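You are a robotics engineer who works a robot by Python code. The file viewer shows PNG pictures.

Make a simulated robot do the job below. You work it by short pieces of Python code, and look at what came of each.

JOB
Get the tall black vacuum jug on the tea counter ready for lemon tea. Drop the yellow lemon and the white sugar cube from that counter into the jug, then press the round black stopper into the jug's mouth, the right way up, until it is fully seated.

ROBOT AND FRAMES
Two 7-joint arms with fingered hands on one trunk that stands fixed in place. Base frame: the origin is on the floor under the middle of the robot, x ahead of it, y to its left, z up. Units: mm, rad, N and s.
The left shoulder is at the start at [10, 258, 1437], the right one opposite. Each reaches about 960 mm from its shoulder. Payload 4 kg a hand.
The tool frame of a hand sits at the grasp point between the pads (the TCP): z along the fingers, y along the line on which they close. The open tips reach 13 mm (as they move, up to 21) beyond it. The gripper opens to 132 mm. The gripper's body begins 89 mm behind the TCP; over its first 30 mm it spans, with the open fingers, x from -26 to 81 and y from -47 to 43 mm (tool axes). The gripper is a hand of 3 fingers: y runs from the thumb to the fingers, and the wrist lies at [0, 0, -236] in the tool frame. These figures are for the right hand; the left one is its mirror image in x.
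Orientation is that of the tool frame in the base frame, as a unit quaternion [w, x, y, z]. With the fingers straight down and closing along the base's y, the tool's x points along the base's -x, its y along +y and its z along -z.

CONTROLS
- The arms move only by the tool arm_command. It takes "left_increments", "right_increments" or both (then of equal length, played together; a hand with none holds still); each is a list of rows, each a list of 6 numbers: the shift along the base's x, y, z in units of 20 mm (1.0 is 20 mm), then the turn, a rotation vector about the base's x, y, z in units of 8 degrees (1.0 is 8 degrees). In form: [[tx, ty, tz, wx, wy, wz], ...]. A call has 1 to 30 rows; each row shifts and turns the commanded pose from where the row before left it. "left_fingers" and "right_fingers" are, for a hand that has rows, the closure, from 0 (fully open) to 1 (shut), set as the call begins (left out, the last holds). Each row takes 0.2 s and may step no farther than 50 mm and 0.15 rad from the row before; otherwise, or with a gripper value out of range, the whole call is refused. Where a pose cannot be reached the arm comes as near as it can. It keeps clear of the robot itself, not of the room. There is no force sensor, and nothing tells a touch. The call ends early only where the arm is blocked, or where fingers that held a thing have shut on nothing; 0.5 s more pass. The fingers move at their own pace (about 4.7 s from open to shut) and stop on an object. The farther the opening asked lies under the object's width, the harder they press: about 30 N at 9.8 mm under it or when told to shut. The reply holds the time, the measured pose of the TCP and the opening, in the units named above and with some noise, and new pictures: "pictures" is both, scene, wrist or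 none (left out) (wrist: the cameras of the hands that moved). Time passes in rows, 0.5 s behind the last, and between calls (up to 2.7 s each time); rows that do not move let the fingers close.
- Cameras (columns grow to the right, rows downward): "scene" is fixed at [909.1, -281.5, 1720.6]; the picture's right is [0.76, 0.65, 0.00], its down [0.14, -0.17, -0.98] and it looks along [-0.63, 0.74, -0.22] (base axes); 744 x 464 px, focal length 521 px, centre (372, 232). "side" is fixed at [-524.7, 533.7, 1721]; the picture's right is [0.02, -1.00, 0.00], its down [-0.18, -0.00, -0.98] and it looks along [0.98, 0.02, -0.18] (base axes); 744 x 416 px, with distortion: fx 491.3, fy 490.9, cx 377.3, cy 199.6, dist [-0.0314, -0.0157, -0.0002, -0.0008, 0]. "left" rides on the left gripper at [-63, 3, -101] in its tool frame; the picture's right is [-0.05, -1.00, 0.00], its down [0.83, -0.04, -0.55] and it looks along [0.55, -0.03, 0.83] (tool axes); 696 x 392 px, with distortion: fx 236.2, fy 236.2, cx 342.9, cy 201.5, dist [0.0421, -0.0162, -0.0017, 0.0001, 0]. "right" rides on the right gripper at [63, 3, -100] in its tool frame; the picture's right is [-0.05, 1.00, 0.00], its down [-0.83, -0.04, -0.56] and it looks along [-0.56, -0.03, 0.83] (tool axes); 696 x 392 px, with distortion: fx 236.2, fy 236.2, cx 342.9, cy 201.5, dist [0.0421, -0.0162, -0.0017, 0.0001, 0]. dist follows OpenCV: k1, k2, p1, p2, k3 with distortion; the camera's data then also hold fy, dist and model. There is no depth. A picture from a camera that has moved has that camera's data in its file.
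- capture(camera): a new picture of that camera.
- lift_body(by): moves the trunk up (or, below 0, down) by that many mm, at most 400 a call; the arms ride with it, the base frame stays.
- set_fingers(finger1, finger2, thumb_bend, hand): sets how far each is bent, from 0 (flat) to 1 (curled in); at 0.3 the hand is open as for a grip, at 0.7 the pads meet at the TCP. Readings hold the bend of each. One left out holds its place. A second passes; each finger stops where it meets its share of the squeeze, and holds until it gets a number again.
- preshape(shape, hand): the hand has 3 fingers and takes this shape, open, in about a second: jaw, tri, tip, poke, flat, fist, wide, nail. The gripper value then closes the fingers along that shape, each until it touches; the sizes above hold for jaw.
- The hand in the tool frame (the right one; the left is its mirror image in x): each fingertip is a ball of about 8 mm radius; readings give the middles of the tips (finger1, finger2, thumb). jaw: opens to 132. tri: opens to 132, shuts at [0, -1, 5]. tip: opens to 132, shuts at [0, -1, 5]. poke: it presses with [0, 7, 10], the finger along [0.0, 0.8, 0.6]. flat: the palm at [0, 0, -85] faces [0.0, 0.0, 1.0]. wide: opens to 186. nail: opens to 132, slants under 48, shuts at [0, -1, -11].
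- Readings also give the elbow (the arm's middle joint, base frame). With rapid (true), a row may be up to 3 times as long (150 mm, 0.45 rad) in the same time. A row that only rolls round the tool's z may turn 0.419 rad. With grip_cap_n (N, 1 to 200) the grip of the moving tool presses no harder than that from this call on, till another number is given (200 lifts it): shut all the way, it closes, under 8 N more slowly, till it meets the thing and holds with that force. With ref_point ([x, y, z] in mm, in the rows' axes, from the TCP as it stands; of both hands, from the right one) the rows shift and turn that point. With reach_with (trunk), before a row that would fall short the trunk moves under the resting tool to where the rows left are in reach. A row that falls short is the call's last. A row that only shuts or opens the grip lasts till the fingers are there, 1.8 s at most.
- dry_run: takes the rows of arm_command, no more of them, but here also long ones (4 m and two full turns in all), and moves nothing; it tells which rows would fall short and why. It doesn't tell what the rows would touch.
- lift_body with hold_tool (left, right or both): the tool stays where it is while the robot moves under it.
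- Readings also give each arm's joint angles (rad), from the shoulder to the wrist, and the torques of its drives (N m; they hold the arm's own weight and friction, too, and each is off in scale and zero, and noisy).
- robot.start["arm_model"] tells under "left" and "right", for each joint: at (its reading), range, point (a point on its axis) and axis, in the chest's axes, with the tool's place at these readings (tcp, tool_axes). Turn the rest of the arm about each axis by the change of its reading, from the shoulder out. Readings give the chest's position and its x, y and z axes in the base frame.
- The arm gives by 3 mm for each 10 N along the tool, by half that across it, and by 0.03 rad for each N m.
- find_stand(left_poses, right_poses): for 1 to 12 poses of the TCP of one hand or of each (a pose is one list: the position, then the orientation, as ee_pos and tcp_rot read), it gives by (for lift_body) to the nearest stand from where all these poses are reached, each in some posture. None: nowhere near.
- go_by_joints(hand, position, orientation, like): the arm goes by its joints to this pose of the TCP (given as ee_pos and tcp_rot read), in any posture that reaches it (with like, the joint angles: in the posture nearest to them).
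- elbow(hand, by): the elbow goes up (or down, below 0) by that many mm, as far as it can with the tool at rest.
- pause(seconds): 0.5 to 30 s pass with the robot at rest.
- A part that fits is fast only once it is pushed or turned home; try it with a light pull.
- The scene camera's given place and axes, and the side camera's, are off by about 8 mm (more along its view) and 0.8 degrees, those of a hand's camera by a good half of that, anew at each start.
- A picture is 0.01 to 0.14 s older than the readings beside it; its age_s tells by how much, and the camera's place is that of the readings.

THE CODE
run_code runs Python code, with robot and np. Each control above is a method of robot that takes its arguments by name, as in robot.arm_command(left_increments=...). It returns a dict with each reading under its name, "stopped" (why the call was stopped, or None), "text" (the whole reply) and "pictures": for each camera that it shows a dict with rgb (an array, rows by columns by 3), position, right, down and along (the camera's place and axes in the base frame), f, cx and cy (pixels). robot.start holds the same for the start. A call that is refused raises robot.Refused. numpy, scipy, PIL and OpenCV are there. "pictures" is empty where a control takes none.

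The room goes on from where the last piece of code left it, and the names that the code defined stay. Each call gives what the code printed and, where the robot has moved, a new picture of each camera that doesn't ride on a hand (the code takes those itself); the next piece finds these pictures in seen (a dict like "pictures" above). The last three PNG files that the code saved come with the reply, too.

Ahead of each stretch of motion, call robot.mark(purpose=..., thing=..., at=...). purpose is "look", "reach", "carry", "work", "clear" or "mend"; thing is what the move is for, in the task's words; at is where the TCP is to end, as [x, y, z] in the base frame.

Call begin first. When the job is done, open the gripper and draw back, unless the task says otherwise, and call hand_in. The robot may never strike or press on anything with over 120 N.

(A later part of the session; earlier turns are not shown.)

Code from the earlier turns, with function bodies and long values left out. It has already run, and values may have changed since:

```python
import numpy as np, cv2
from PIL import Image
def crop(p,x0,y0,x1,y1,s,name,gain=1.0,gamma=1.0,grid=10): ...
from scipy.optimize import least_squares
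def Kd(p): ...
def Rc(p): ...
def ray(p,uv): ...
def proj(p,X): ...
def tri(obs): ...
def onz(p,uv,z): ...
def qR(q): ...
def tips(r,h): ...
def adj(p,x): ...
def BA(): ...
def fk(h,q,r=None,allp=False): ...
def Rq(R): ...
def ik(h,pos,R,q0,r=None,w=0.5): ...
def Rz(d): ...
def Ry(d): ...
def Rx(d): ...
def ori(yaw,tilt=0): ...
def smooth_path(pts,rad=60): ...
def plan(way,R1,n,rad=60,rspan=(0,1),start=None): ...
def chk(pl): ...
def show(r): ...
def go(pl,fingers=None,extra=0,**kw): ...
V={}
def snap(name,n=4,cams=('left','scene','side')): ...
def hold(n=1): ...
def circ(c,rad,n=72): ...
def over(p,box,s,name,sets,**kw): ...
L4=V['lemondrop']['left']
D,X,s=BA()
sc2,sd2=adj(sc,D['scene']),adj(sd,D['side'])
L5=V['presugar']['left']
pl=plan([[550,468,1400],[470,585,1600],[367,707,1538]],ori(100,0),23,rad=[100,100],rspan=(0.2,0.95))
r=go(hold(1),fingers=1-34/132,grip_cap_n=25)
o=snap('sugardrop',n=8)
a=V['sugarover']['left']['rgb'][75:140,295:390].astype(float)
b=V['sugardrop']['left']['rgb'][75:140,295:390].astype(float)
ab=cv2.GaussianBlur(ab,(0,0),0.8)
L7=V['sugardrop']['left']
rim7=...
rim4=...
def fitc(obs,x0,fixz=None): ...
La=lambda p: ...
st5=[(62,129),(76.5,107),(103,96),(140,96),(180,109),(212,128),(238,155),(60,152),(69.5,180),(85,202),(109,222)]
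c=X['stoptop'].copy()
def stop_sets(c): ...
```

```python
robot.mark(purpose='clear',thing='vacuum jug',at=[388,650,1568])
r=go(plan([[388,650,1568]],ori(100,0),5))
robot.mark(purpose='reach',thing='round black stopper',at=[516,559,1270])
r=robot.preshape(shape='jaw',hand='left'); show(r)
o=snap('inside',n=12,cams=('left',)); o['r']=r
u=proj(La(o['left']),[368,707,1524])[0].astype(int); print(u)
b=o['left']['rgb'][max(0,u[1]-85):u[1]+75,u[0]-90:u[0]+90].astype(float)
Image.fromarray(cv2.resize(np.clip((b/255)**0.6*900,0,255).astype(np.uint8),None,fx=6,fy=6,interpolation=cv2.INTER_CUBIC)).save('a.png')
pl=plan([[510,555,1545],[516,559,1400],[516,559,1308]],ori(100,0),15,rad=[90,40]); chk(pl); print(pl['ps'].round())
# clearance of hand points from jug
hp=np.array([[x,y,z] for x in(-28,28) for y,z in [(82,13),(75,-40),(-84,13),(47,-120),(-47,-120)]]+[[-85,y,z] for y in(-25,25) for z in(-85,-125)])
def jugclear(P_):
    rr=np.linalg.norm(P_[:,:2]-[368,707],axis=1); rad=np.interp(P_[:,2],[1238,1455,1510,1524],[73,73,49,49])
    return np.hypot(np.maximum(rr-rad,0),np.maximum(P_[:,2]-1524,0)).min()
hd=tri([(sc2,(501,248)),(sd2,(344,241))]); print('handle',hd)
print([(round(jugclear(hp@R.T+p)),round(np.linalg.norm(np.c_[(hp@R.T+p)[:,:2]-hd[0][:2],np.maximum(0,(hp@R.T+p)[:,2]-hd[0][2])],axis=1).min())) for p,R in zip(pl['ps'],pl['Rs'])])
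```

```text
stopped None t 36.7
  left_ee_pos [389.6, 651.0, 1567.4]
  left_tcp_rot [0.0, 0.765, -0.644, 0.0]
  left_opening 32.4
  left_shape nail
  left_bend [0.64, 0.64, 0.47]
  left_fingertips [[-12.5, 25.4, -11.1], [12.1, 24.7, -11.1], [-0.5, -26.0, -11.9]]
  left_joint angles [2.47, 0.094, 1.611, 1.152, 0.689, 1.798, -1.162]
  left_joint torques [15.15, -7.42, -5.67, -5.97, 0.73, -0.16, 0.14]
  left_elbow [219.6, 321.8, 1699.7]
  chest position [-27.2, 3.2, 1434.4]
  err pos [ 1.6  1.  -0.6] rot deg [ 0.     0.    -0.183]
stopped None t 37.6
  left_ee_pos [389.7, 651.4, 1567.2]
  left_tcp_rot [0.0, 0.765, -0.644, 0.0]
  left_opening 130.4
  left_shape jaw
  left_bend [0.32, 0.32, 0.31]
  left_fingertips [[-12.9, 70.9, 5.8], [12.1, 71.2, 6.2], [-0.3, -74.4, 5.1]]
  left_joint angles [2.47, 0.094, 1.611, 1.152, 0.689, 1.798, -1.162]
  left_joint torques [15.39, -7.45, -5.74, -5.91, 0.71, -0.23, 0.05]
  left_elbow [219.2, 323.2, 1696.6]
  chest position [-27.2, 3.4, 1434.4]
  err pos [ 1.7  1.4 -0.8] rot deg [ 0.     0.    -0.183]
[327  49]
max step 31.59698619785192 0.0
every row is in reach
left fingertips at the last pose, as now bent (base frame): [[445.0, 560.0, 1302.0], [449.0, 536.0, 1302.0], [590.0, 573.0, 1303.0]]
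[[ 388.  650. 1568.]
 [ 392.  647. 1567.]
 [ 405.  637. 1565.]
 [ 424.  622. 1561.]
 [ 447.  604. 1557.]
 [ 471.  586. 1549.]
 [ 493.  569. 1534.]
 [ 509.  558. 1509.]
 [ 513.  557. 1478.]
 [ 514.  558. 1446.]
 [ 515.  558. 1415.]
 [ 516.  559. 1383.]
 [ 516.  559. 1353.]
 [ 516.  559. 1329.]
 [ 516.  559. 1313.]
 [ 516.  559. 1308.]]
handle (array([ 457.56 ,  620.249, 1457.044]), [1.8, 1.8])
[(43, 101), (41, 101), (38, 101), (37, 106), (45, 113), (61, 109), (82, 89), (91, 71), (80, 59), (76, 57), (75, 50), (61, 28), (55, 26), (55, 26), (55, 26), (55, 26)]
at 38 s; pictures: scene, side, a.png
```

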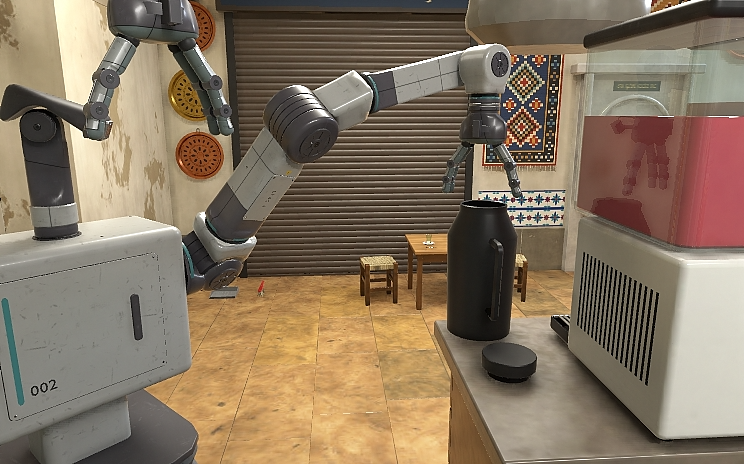

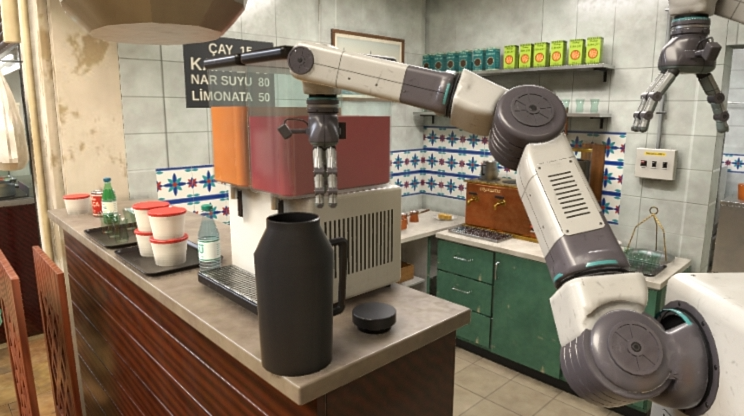

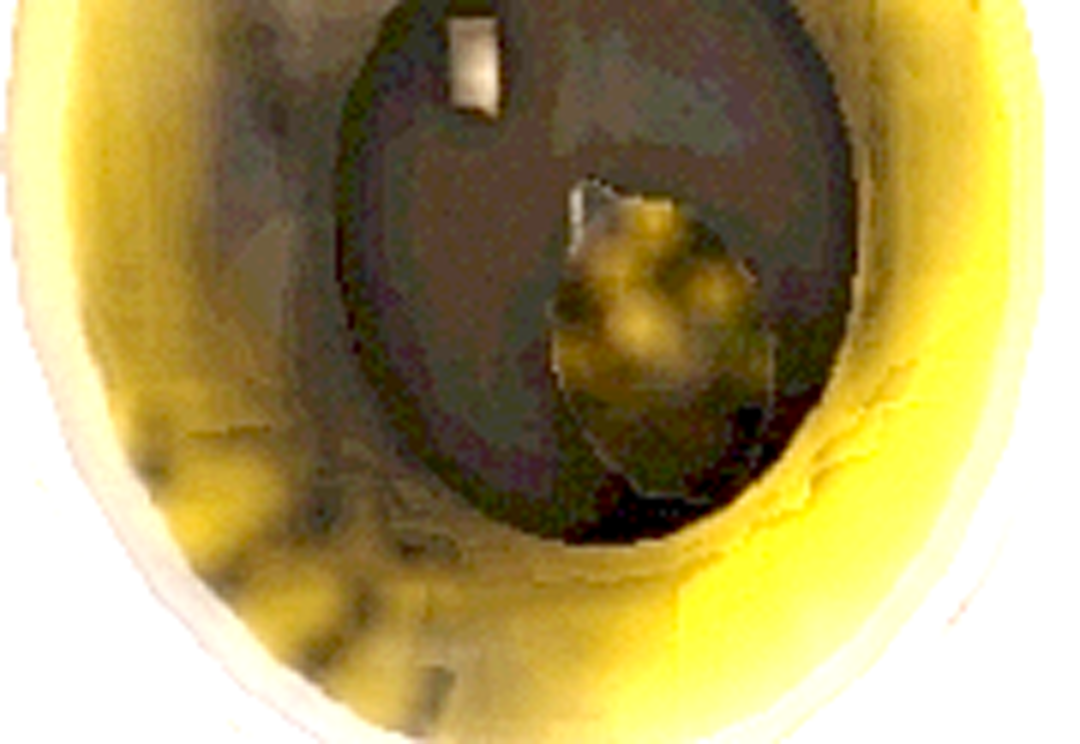

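```python
pl=plan([[518,548,1545],[518,556,1400],[515.5,559,1305]],ori(90,0),15,rad=[90,40],rspan=(0,0.5)); chk(pl)
r=go(pl,fingers=0.05)
o=snap('prestop'); o['r']=r
over(La(o['left']),(150,40,550,300),3,'a.png',stop_sets(X['stoptop'])[:2],gamma=0.7,grid=20)
crop(o['scene'],440,250,580,400,7,'b.png',gamma=0.6)
print(tips(r,'left'))
```

```text
max step 32.60948377094638 0.02968557392112212
every row is in reach
left fingertips at the last pose, as now bent (base frame): [[445.0, 572.0, 1299.0], [445.0, 548.0, 1299.0], [590.0, 560.0, 1300.0]]
stopped None t 41.0
  left_ee_pos [515.4, 559.8, 1304.7]
  left_tcp_rot [-0.002, -0.706, 0.708, 0.001]
  left_opening 125.1
  left_shape jaw
  left_bend [0.32, 0.32, 0.32]
  left_fingertips [[-11.9, 70.1, 4.7], [11.6, 70.8, 4.8], [-0.5, -71.8, 3.4]]
  left_joint angles [2.161, -0.115, 1.972, 1.531, 0.951, 1.328, -1.218]
  left_joint torques [21.23, -2.96, -8.24, -4.8, 0.78, -0.35, 0.07]
  left_elbow [297.3, 246.8, 1618.7]
  chest position [-25.9, 1.5, 1437.0]
  err pos [-0.1  0.8 -0.3] rot deg [-0.081  0.243 -0.162]
[[ 445.315  571.892 1300.28 ]
 [ 444.548  548.394 1300.217]
 [ 587.186  560.092 1300.995]]
at 41 s; pictures: scene, side, a.png, b.png
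```

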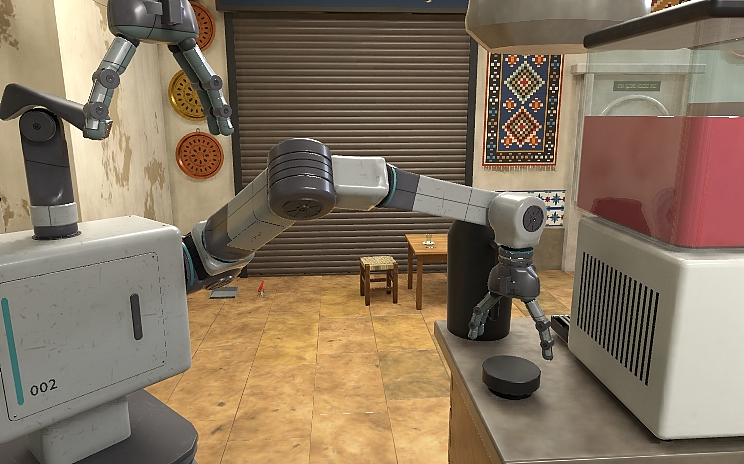

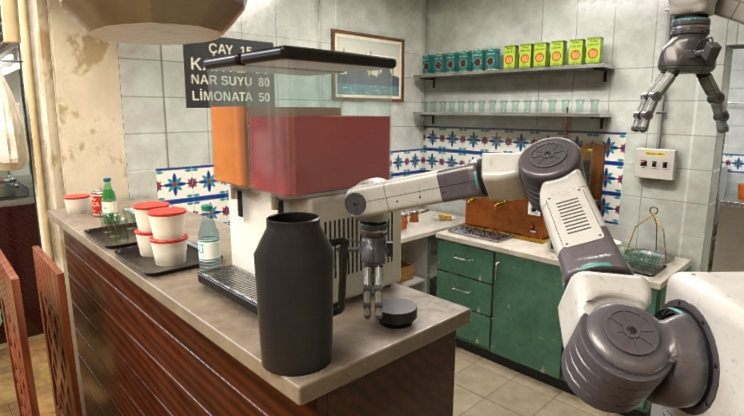

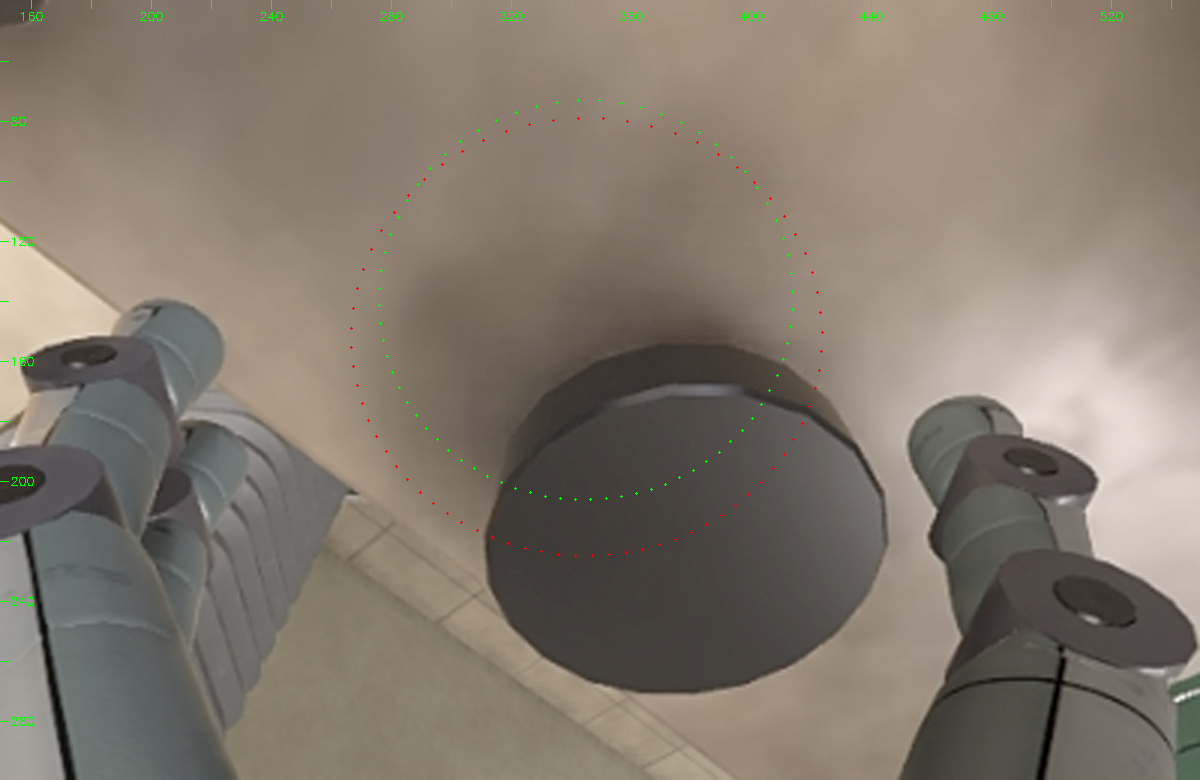

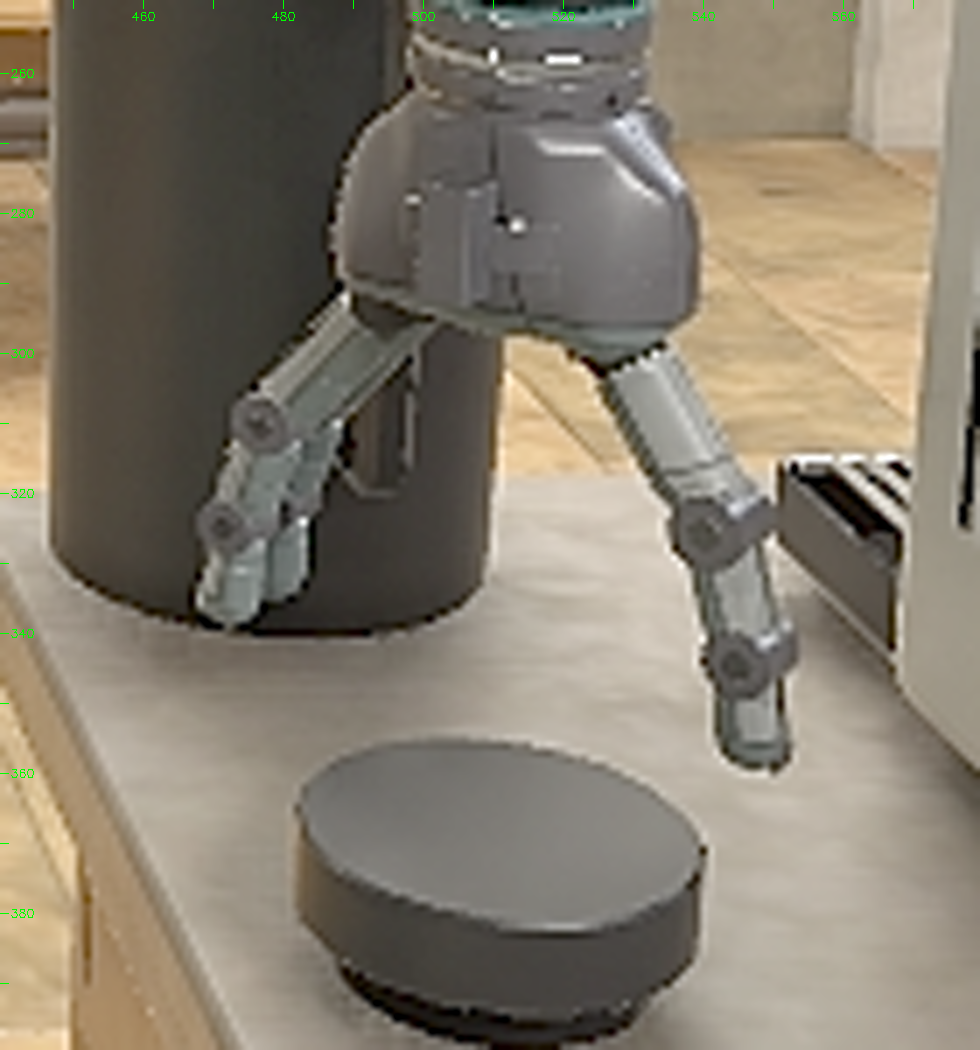

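```python
o2=snap('prestop2'); 
for c_ in ['left','scene','side']: print(c_,np.percentile(np.abs(o2[c_]['rgb'].astype(int)-o[c_]['rgb']).max(2),[99,99.9,100]))
L8=o2['left']
crop(L8,295,140,460,285,7,'a.png',gamma=0.6)
crop(o2['scene'],430,180,570,410,5,'b.png',gamma=0.6)
d=np.abs(o2['side']['rgb'].astype(int)-V['start']['side']['rgb']).astype(np.uint8)
im=np.concatenate([o2['side']['rgb'][190:400,240:440],d[190:400,240:440]*2],1)
Image.fromarray(cv2.resize(im,None,fx=4,fy=4,interpolation=cv2.INTER_CUBIC)).save('c.png')
```

```text
left [10. 11. 12.]
scene [2. 2. 3.]
side [2. 2. 3.]
at 41 s; pictures: a.png, b.png, c.png
```

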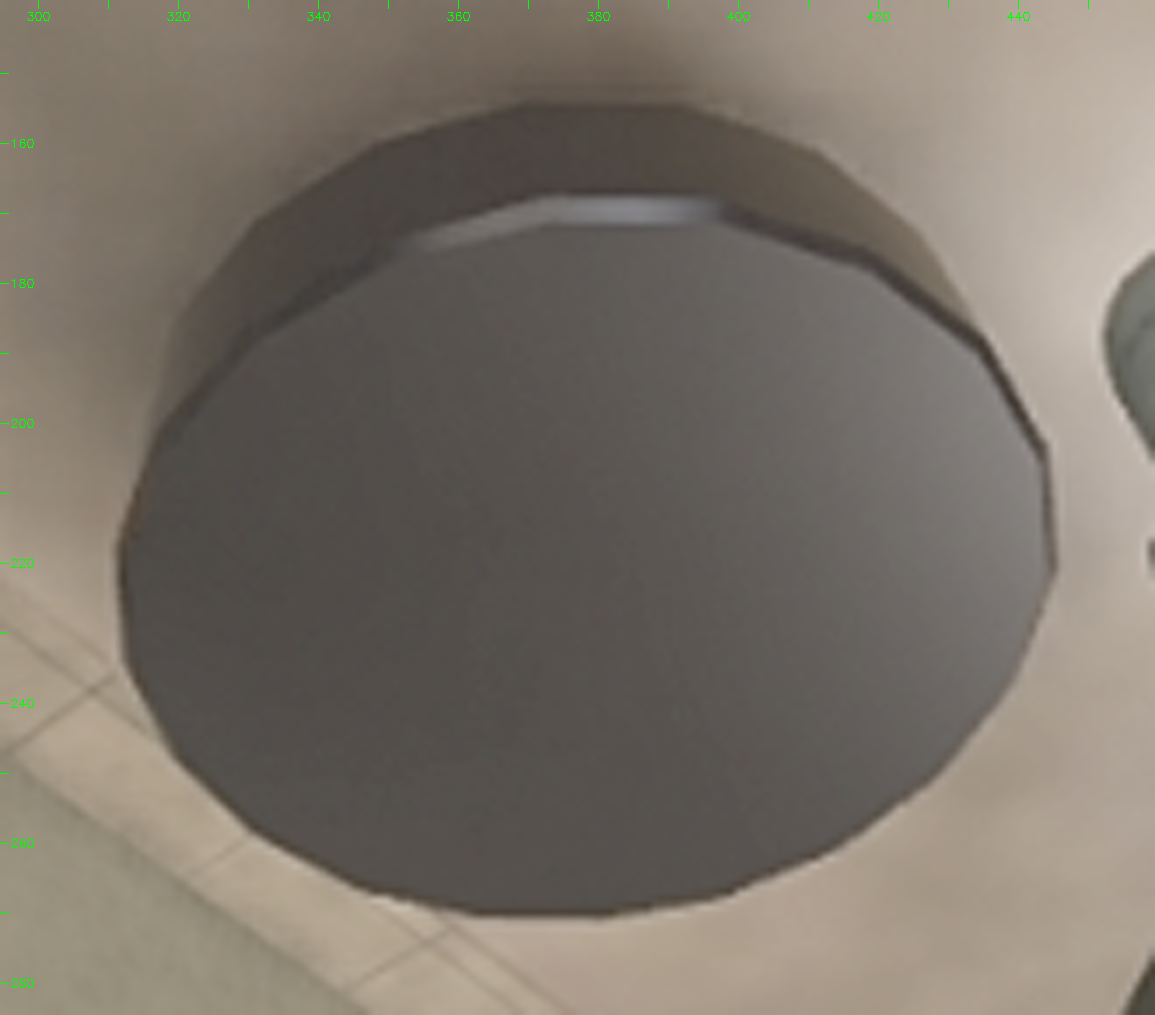

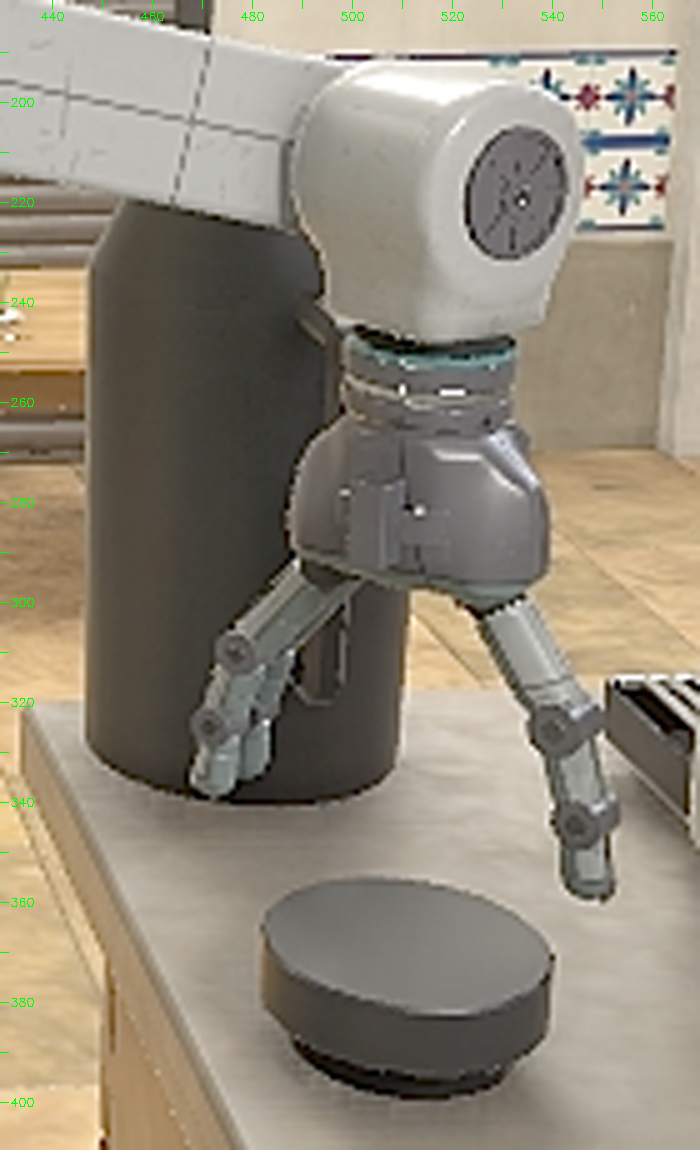

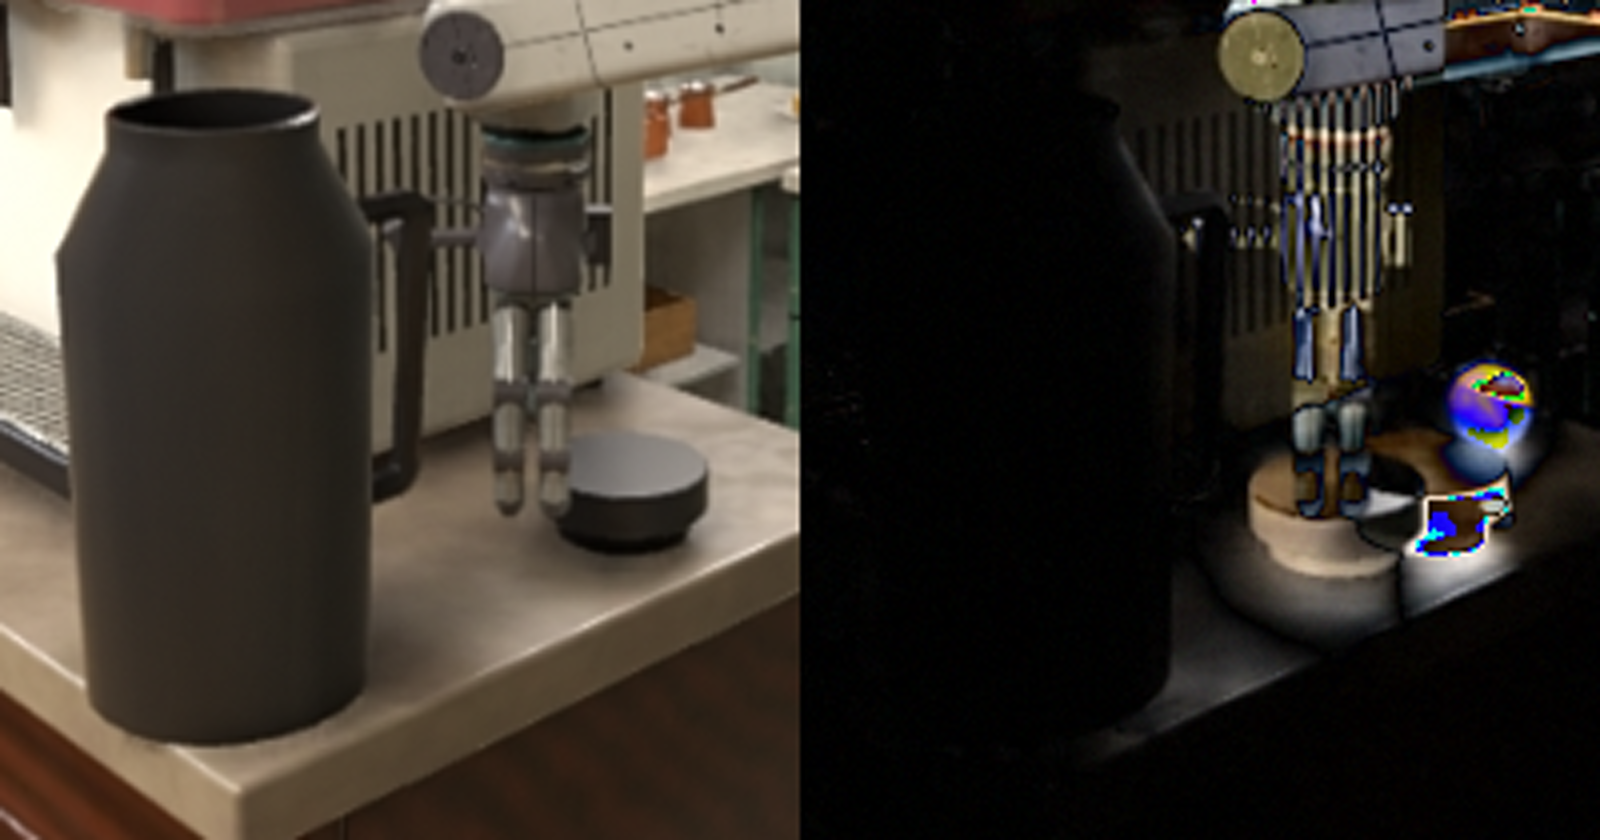

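```python
st8=[(373,167.3),(397,168),(419,175),(435,188),(444,203.5),(445.3,221),(440,237),(429,250.5),(414,261),(398,267.5),(381,270.7),(363,270.4),(346,266.3),(331,258.7),(319.5,248),(312.3,234),(311,217.5),(317,201.5),(330,187),(350,175)]
for z in [1272,1276,1280]: print(fitc([(La(L8),st8)],[540,503,z,49],z))
print(tri([(sc2,(511,368.6)),(sd2,(396,306))]), onz(sc2,(511,368.6),1277))
```

```text
(array([ 545.325,  505.416, 1272.   ,   51.717]), np.float64(0.26293978811353436))
(array([ 544.376,  508.793, 1276.   ,   50.254]), np.float64(0.25550281693995514))
(array([ 543.427,  512.17 , 1280.   ,   48.791]), np.float64(0.24806584576637628))
(array([ 545.348,  508.749, 1277.347]), [0.5, 0.5]) [ 544.925  510.283 1277.   ]
at 41 s; pictures: none, as the robot has not moved
```

```python
robot.mark(purpose='reach',thing='round black stopper',at=[544.5,509.5,1270])
pl=plan([[544.5,508.8,1303],[544.5,508.8,1270]],ori(90,0),9,rad=[16]); print(pl['ps'].round())
r=go(pl,fingers=0.1)
o=snap('stoplow'); o['r']=r
cs_=np.array([544.5,509.5,1277])
over(La(o['left']),(150,40,550,300),3,'a.png',stop_sets(cs_)[:2],gamma=0.7,grid=20)
crop(o['scene'],440,280,580,420,7,'b.png',gamma=0.6)
crop(o['side'],350,250,450,345,10,'c.png',gamma=0.6)
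print(tips(r,'left'))
```

```text
[[ 516.  559. 1305.]
 [ 517.  556. 1305.]
 [ 522.  548. 1305.]
 [ 528.  538. 1304.]
 [ 534.  527. 1304.]
 [ 540.  517. 1302.]
 [ 544.  510. 1294.]
 [ 544.  509. 1283.]
 [ 544.  509. 1273.]
 [ 544.  509. 1270.]]
stopped None t 43.1
  left_ee_pos [545.2, 511.7, 1270.7]
  left_tcp_rot [-0.002, -0.706, 0.708, 0.0]
  left_opening 117.1
  left_shape jaw
  left_bend [0.34, 0.34, 0.35]
  left_fingertips [[-11.9, 67.6, 4.6], [12.4, 68.8, 4.6], [0.7, -68.0, 3.8]]
  left_joint angles [2.122, -0.19, 2.047, 1.543, 0.993, 1.279, -1.136]
  left_joint torques [21.49, -2.03, -8.34, -4.3, 0.78, -0.32, 0.06]
  left_elbow [306.3, 219.9, 1601.7]
  chest position [-26.4, 2.1, 1435.0]
  err pos [0.7 2.9 0.7] rot deg [-0.162  0.162 -0.162]
[[ 477.621  523.778 1266.257]
 [ 476.352  499.482 1266.33 ]
 [ 613.187  510.797 1266.71 ]]
at 43 s; pictures: scene, side, a.png, b.png, c.png
```

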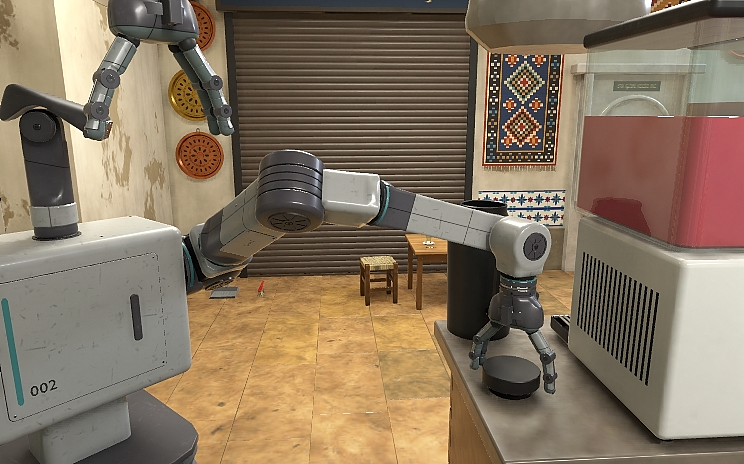

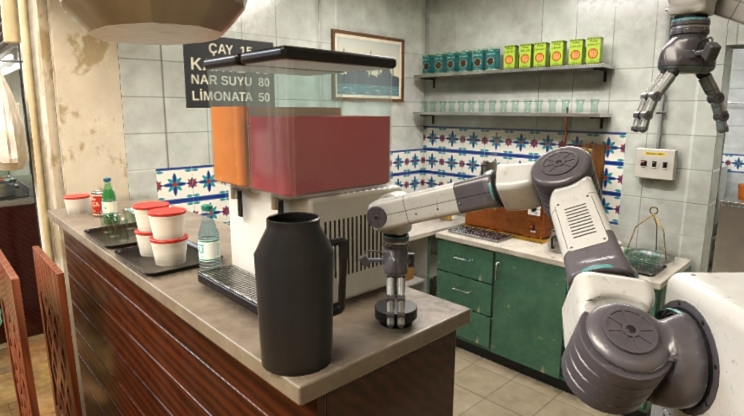

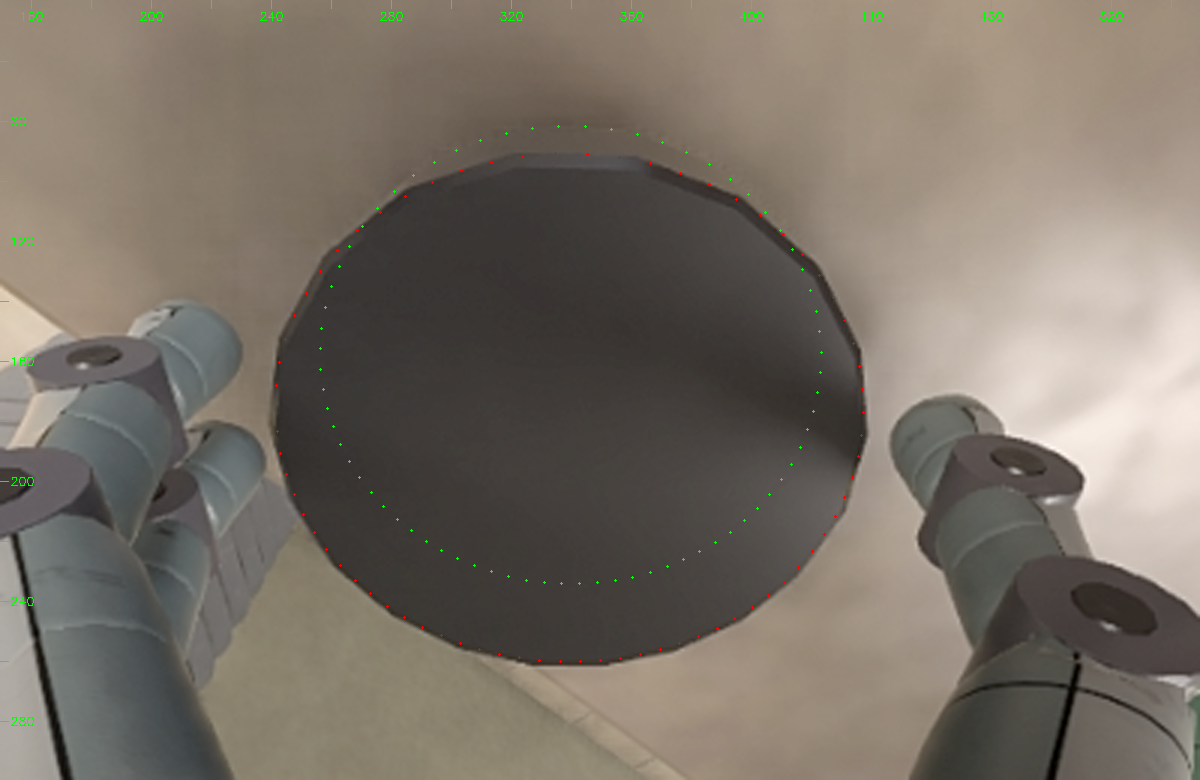

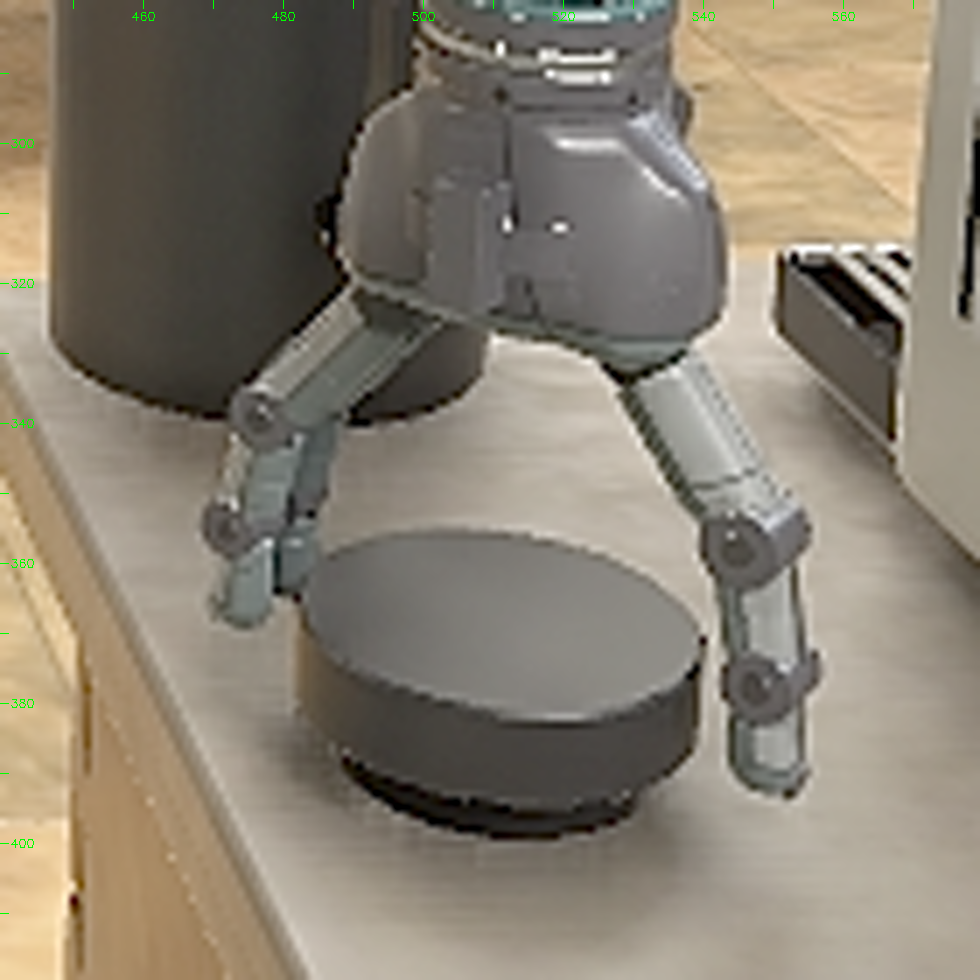

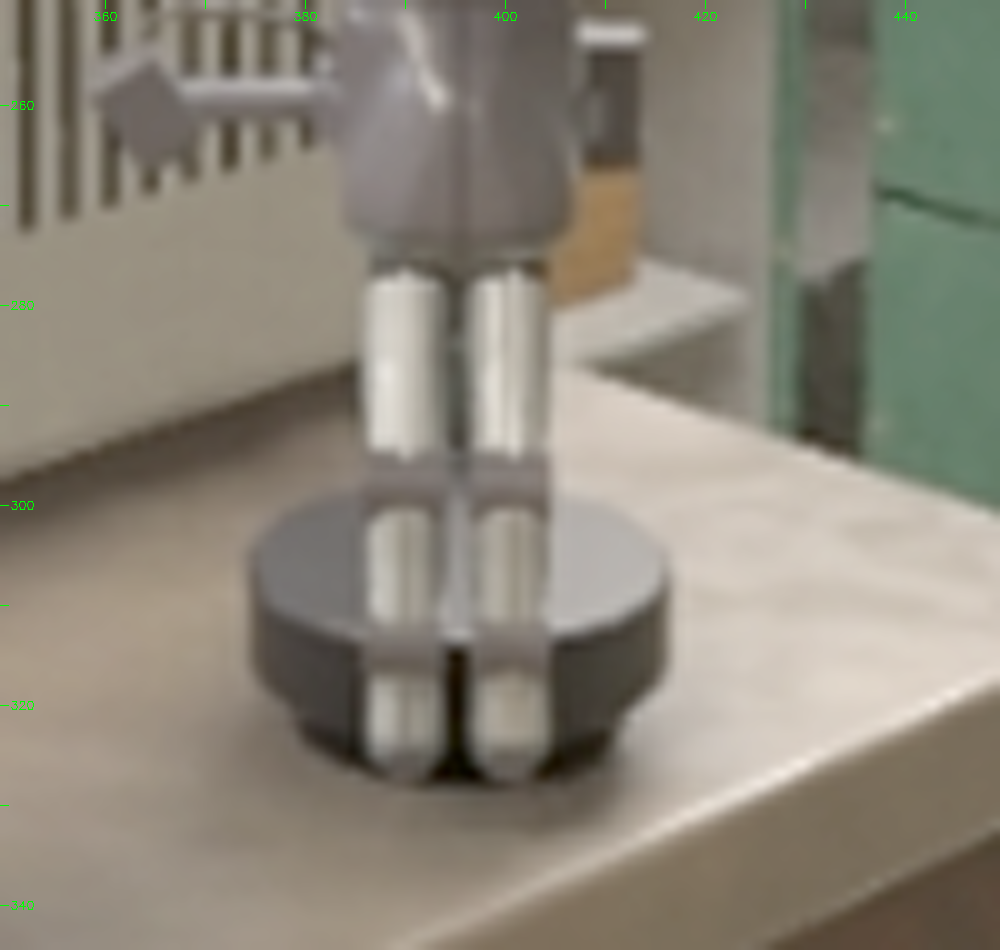

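```python
r=go(hold(1),fingers=1.0,grip_cap_n=30)
o=snap('stopgrip'); o['r']=r
over(La(o['left']),(190,60,500,290),4,'a.png',stop_sets(cs_)[:1],gamma=0.7,grid=10)
crop(o['scene'],440,280,580,420,7,'b.png',gamma=0.6)
print(tips(r,'left'))
pl=plan([[544,505,1440],[480,580,1635],[367,707,1575]],ori(90,0),20,rad=[80,100]); chk(pl); print(pl['ps'].round())
sp=np.r_[circ([0,0,32],38,16),circ([0,0,18],50,16),hp]
print([round(jugclear(sp@R.T+p)) for p,R in zip(pl['ps'],pl['Rs'])])
```

```text
stopped None t 45.0
  left_ee_pos [545.4, 511.5, 1270.7]
  left_tcp_rot [-0.002, -0.706, 0.708, 0.0]
  left_opening 87.2
  left_shape jaw
  left_bend [0.43, 0.44, 0.43]
  left_fingertips [[-12.0, 51.8, 4.7], [11.9, 51.6, 5.3], [0.4, -55.2, 4.4]]
  left_joint angles [2.122, -0.19, 2.047, 1.543, 0.993, 1.279, -1.136]
  left_joint torques [21.08, -1.75, -8.22, -4.65, 0.61, -0.13, 0.1]
  left_elbow [306.3, 219.9, 1601.7]
  chest position [-26.2, 2.0, 1435.0]
  err pos [0.9 2.7 0.7] rot deg [-0.162  0.162 -0.162]
[[ 493.621  523.633 1266.112]
 [ 493.752  499.731 1265.58 ]
 [ 600.586  510.931 1266.145]]
max step 34.059600628663404 4.440892098500626e-16
every row is in reach
left fingertips at the last pose, as now bent (base frame): [[316.0, 720.0, 1570.0], [317.0, 696.0, 1570.0], [423.0, 708.0, 1571.0]]
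[[ 544.  509. 1270.]
 [ 544.  509. 1274.]
 [ 544.  508. 1287.]
 [ 544.  508. 1308.]
 [ 544.  507. 1335.]
 [ 544.  507. 1367.]
 [ 543.  508. 1400.]
 [ 539.  512. 1434.]
 [ 533.  518. 1467.]
 [ 525.  528. 1499.]
 [ 515.  539. 1529.]
 [ 504.  551. 1559.]
 [ 491.  567. 1586.]
 [ 472.  589. 1604.]
 [ 450.  614. 1611.]
 [ 428.  639. 1606.]
 [ 408.  661. 1597.]
 [ 391.  680. 1588.]
 [ 378.  695. 1581.]
 [ 370.  704. 1576.]
 [ 367.  707. 1575.]]
[116, 116, 116, 117, 117, 117, 122, 116, 108, 109, 105, 92, 85, 80, 66, 51, 41, 32, 25, 20, 19]
at 45 s; pictures: scene, side, a.png, b.png
```

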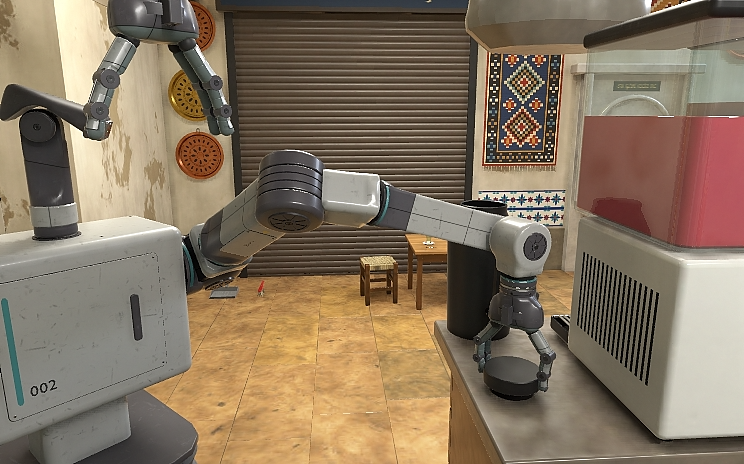

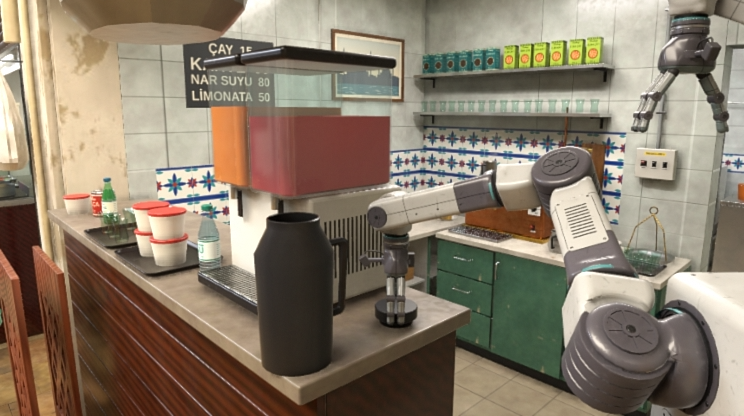

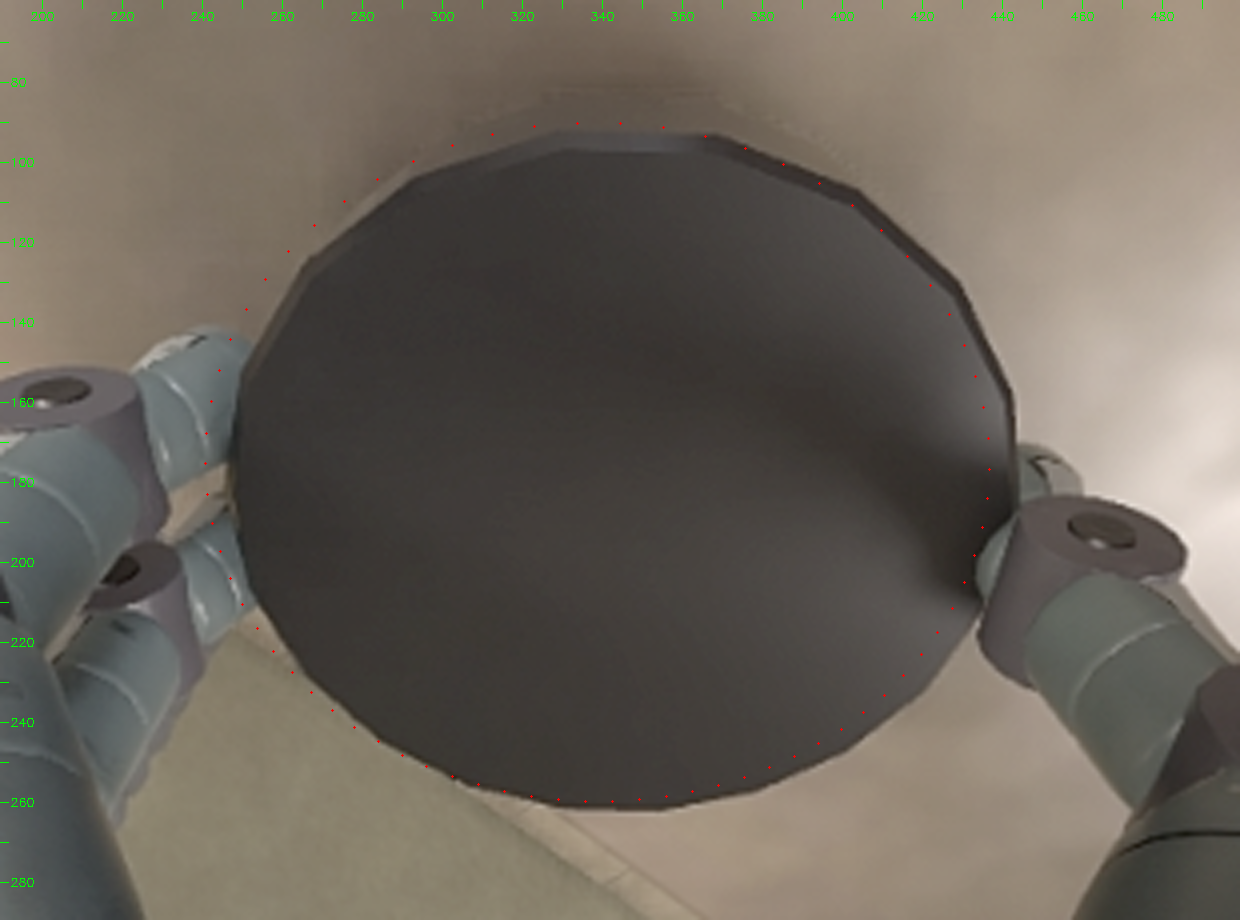

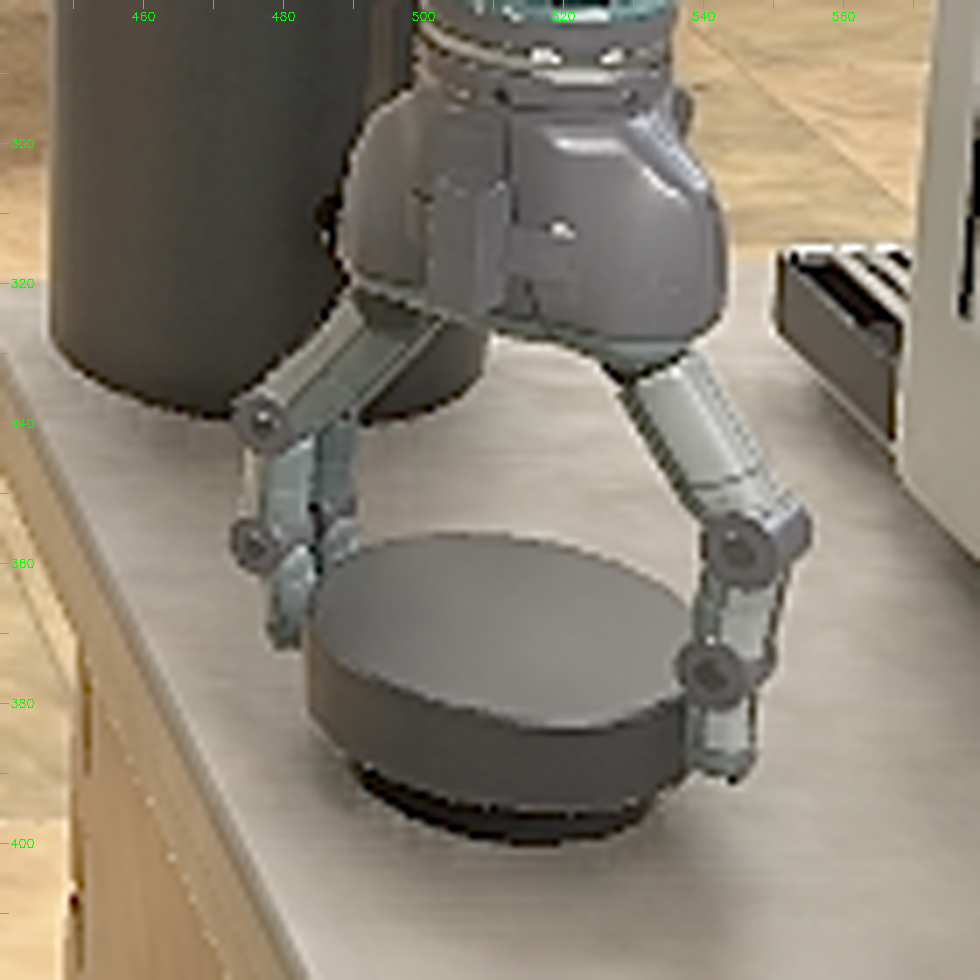

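```python
pl=plan([[544,505,1440],[480,580,1630],[364.8,708.3,1570]],ori(90,0),20,rad=[80,100]); chk(pl)
robot.mark(purpose='carry',thing='round black stopper',at=[366,709,1545])
r=go(pl)
o=snap('stopover'); o['r']=r
crop(o['left'],190,0,500,290,4,'a.png',gamma=0.7,grid=10)
crop(o['scene'],440,160,530,230,13,'b.png',gamma=0.6,grid=5)
crop(o['side'],250,165,340,240,13,'c.png',gamma=0.6,grid=5)
```

```text
max step 33.95246745156083 4.440892098500626e-16
every row is in reach
left fingertips at the last pose, as now bent (base frame): [[314.0, 721.0, 1565.0], [315.0, 697.0, 1565.0], [421.0, 709.0, 1566.0]]
stopped None t 49.5
  left_ee_pos [367.7, 709.8, 1571.2]
  left_tcp_rot [-0.002, -0.706, 0.708, 0.0]
  left_opening 86.0
  left_shape jaw
  left_bend [0.43, 0.44, 0.43]
  left_fingertips [[-12.0, 51.8, 4.7], [11.9, 51.6, 5.3], [0.4, -55.2, 4.4]]
  left_joint angles [2.506, 0.283, 1.609, 0.941, 0.649, 1.831, -1.337]
  left_joint torques [14.15, -10.61, -5.02, -6.18, 0.76, -0.25, 0.12]
  left_elbow [201.9, 386.9, 1692.8]
  chest position [-26.9, 3.6, 1436.0]
  err pos [2.9 1.5 1.2] rot deg [-0.162  0.162 -0.162]
at 50 s; pictures: scene, side, a.png, b.png, c.png
```

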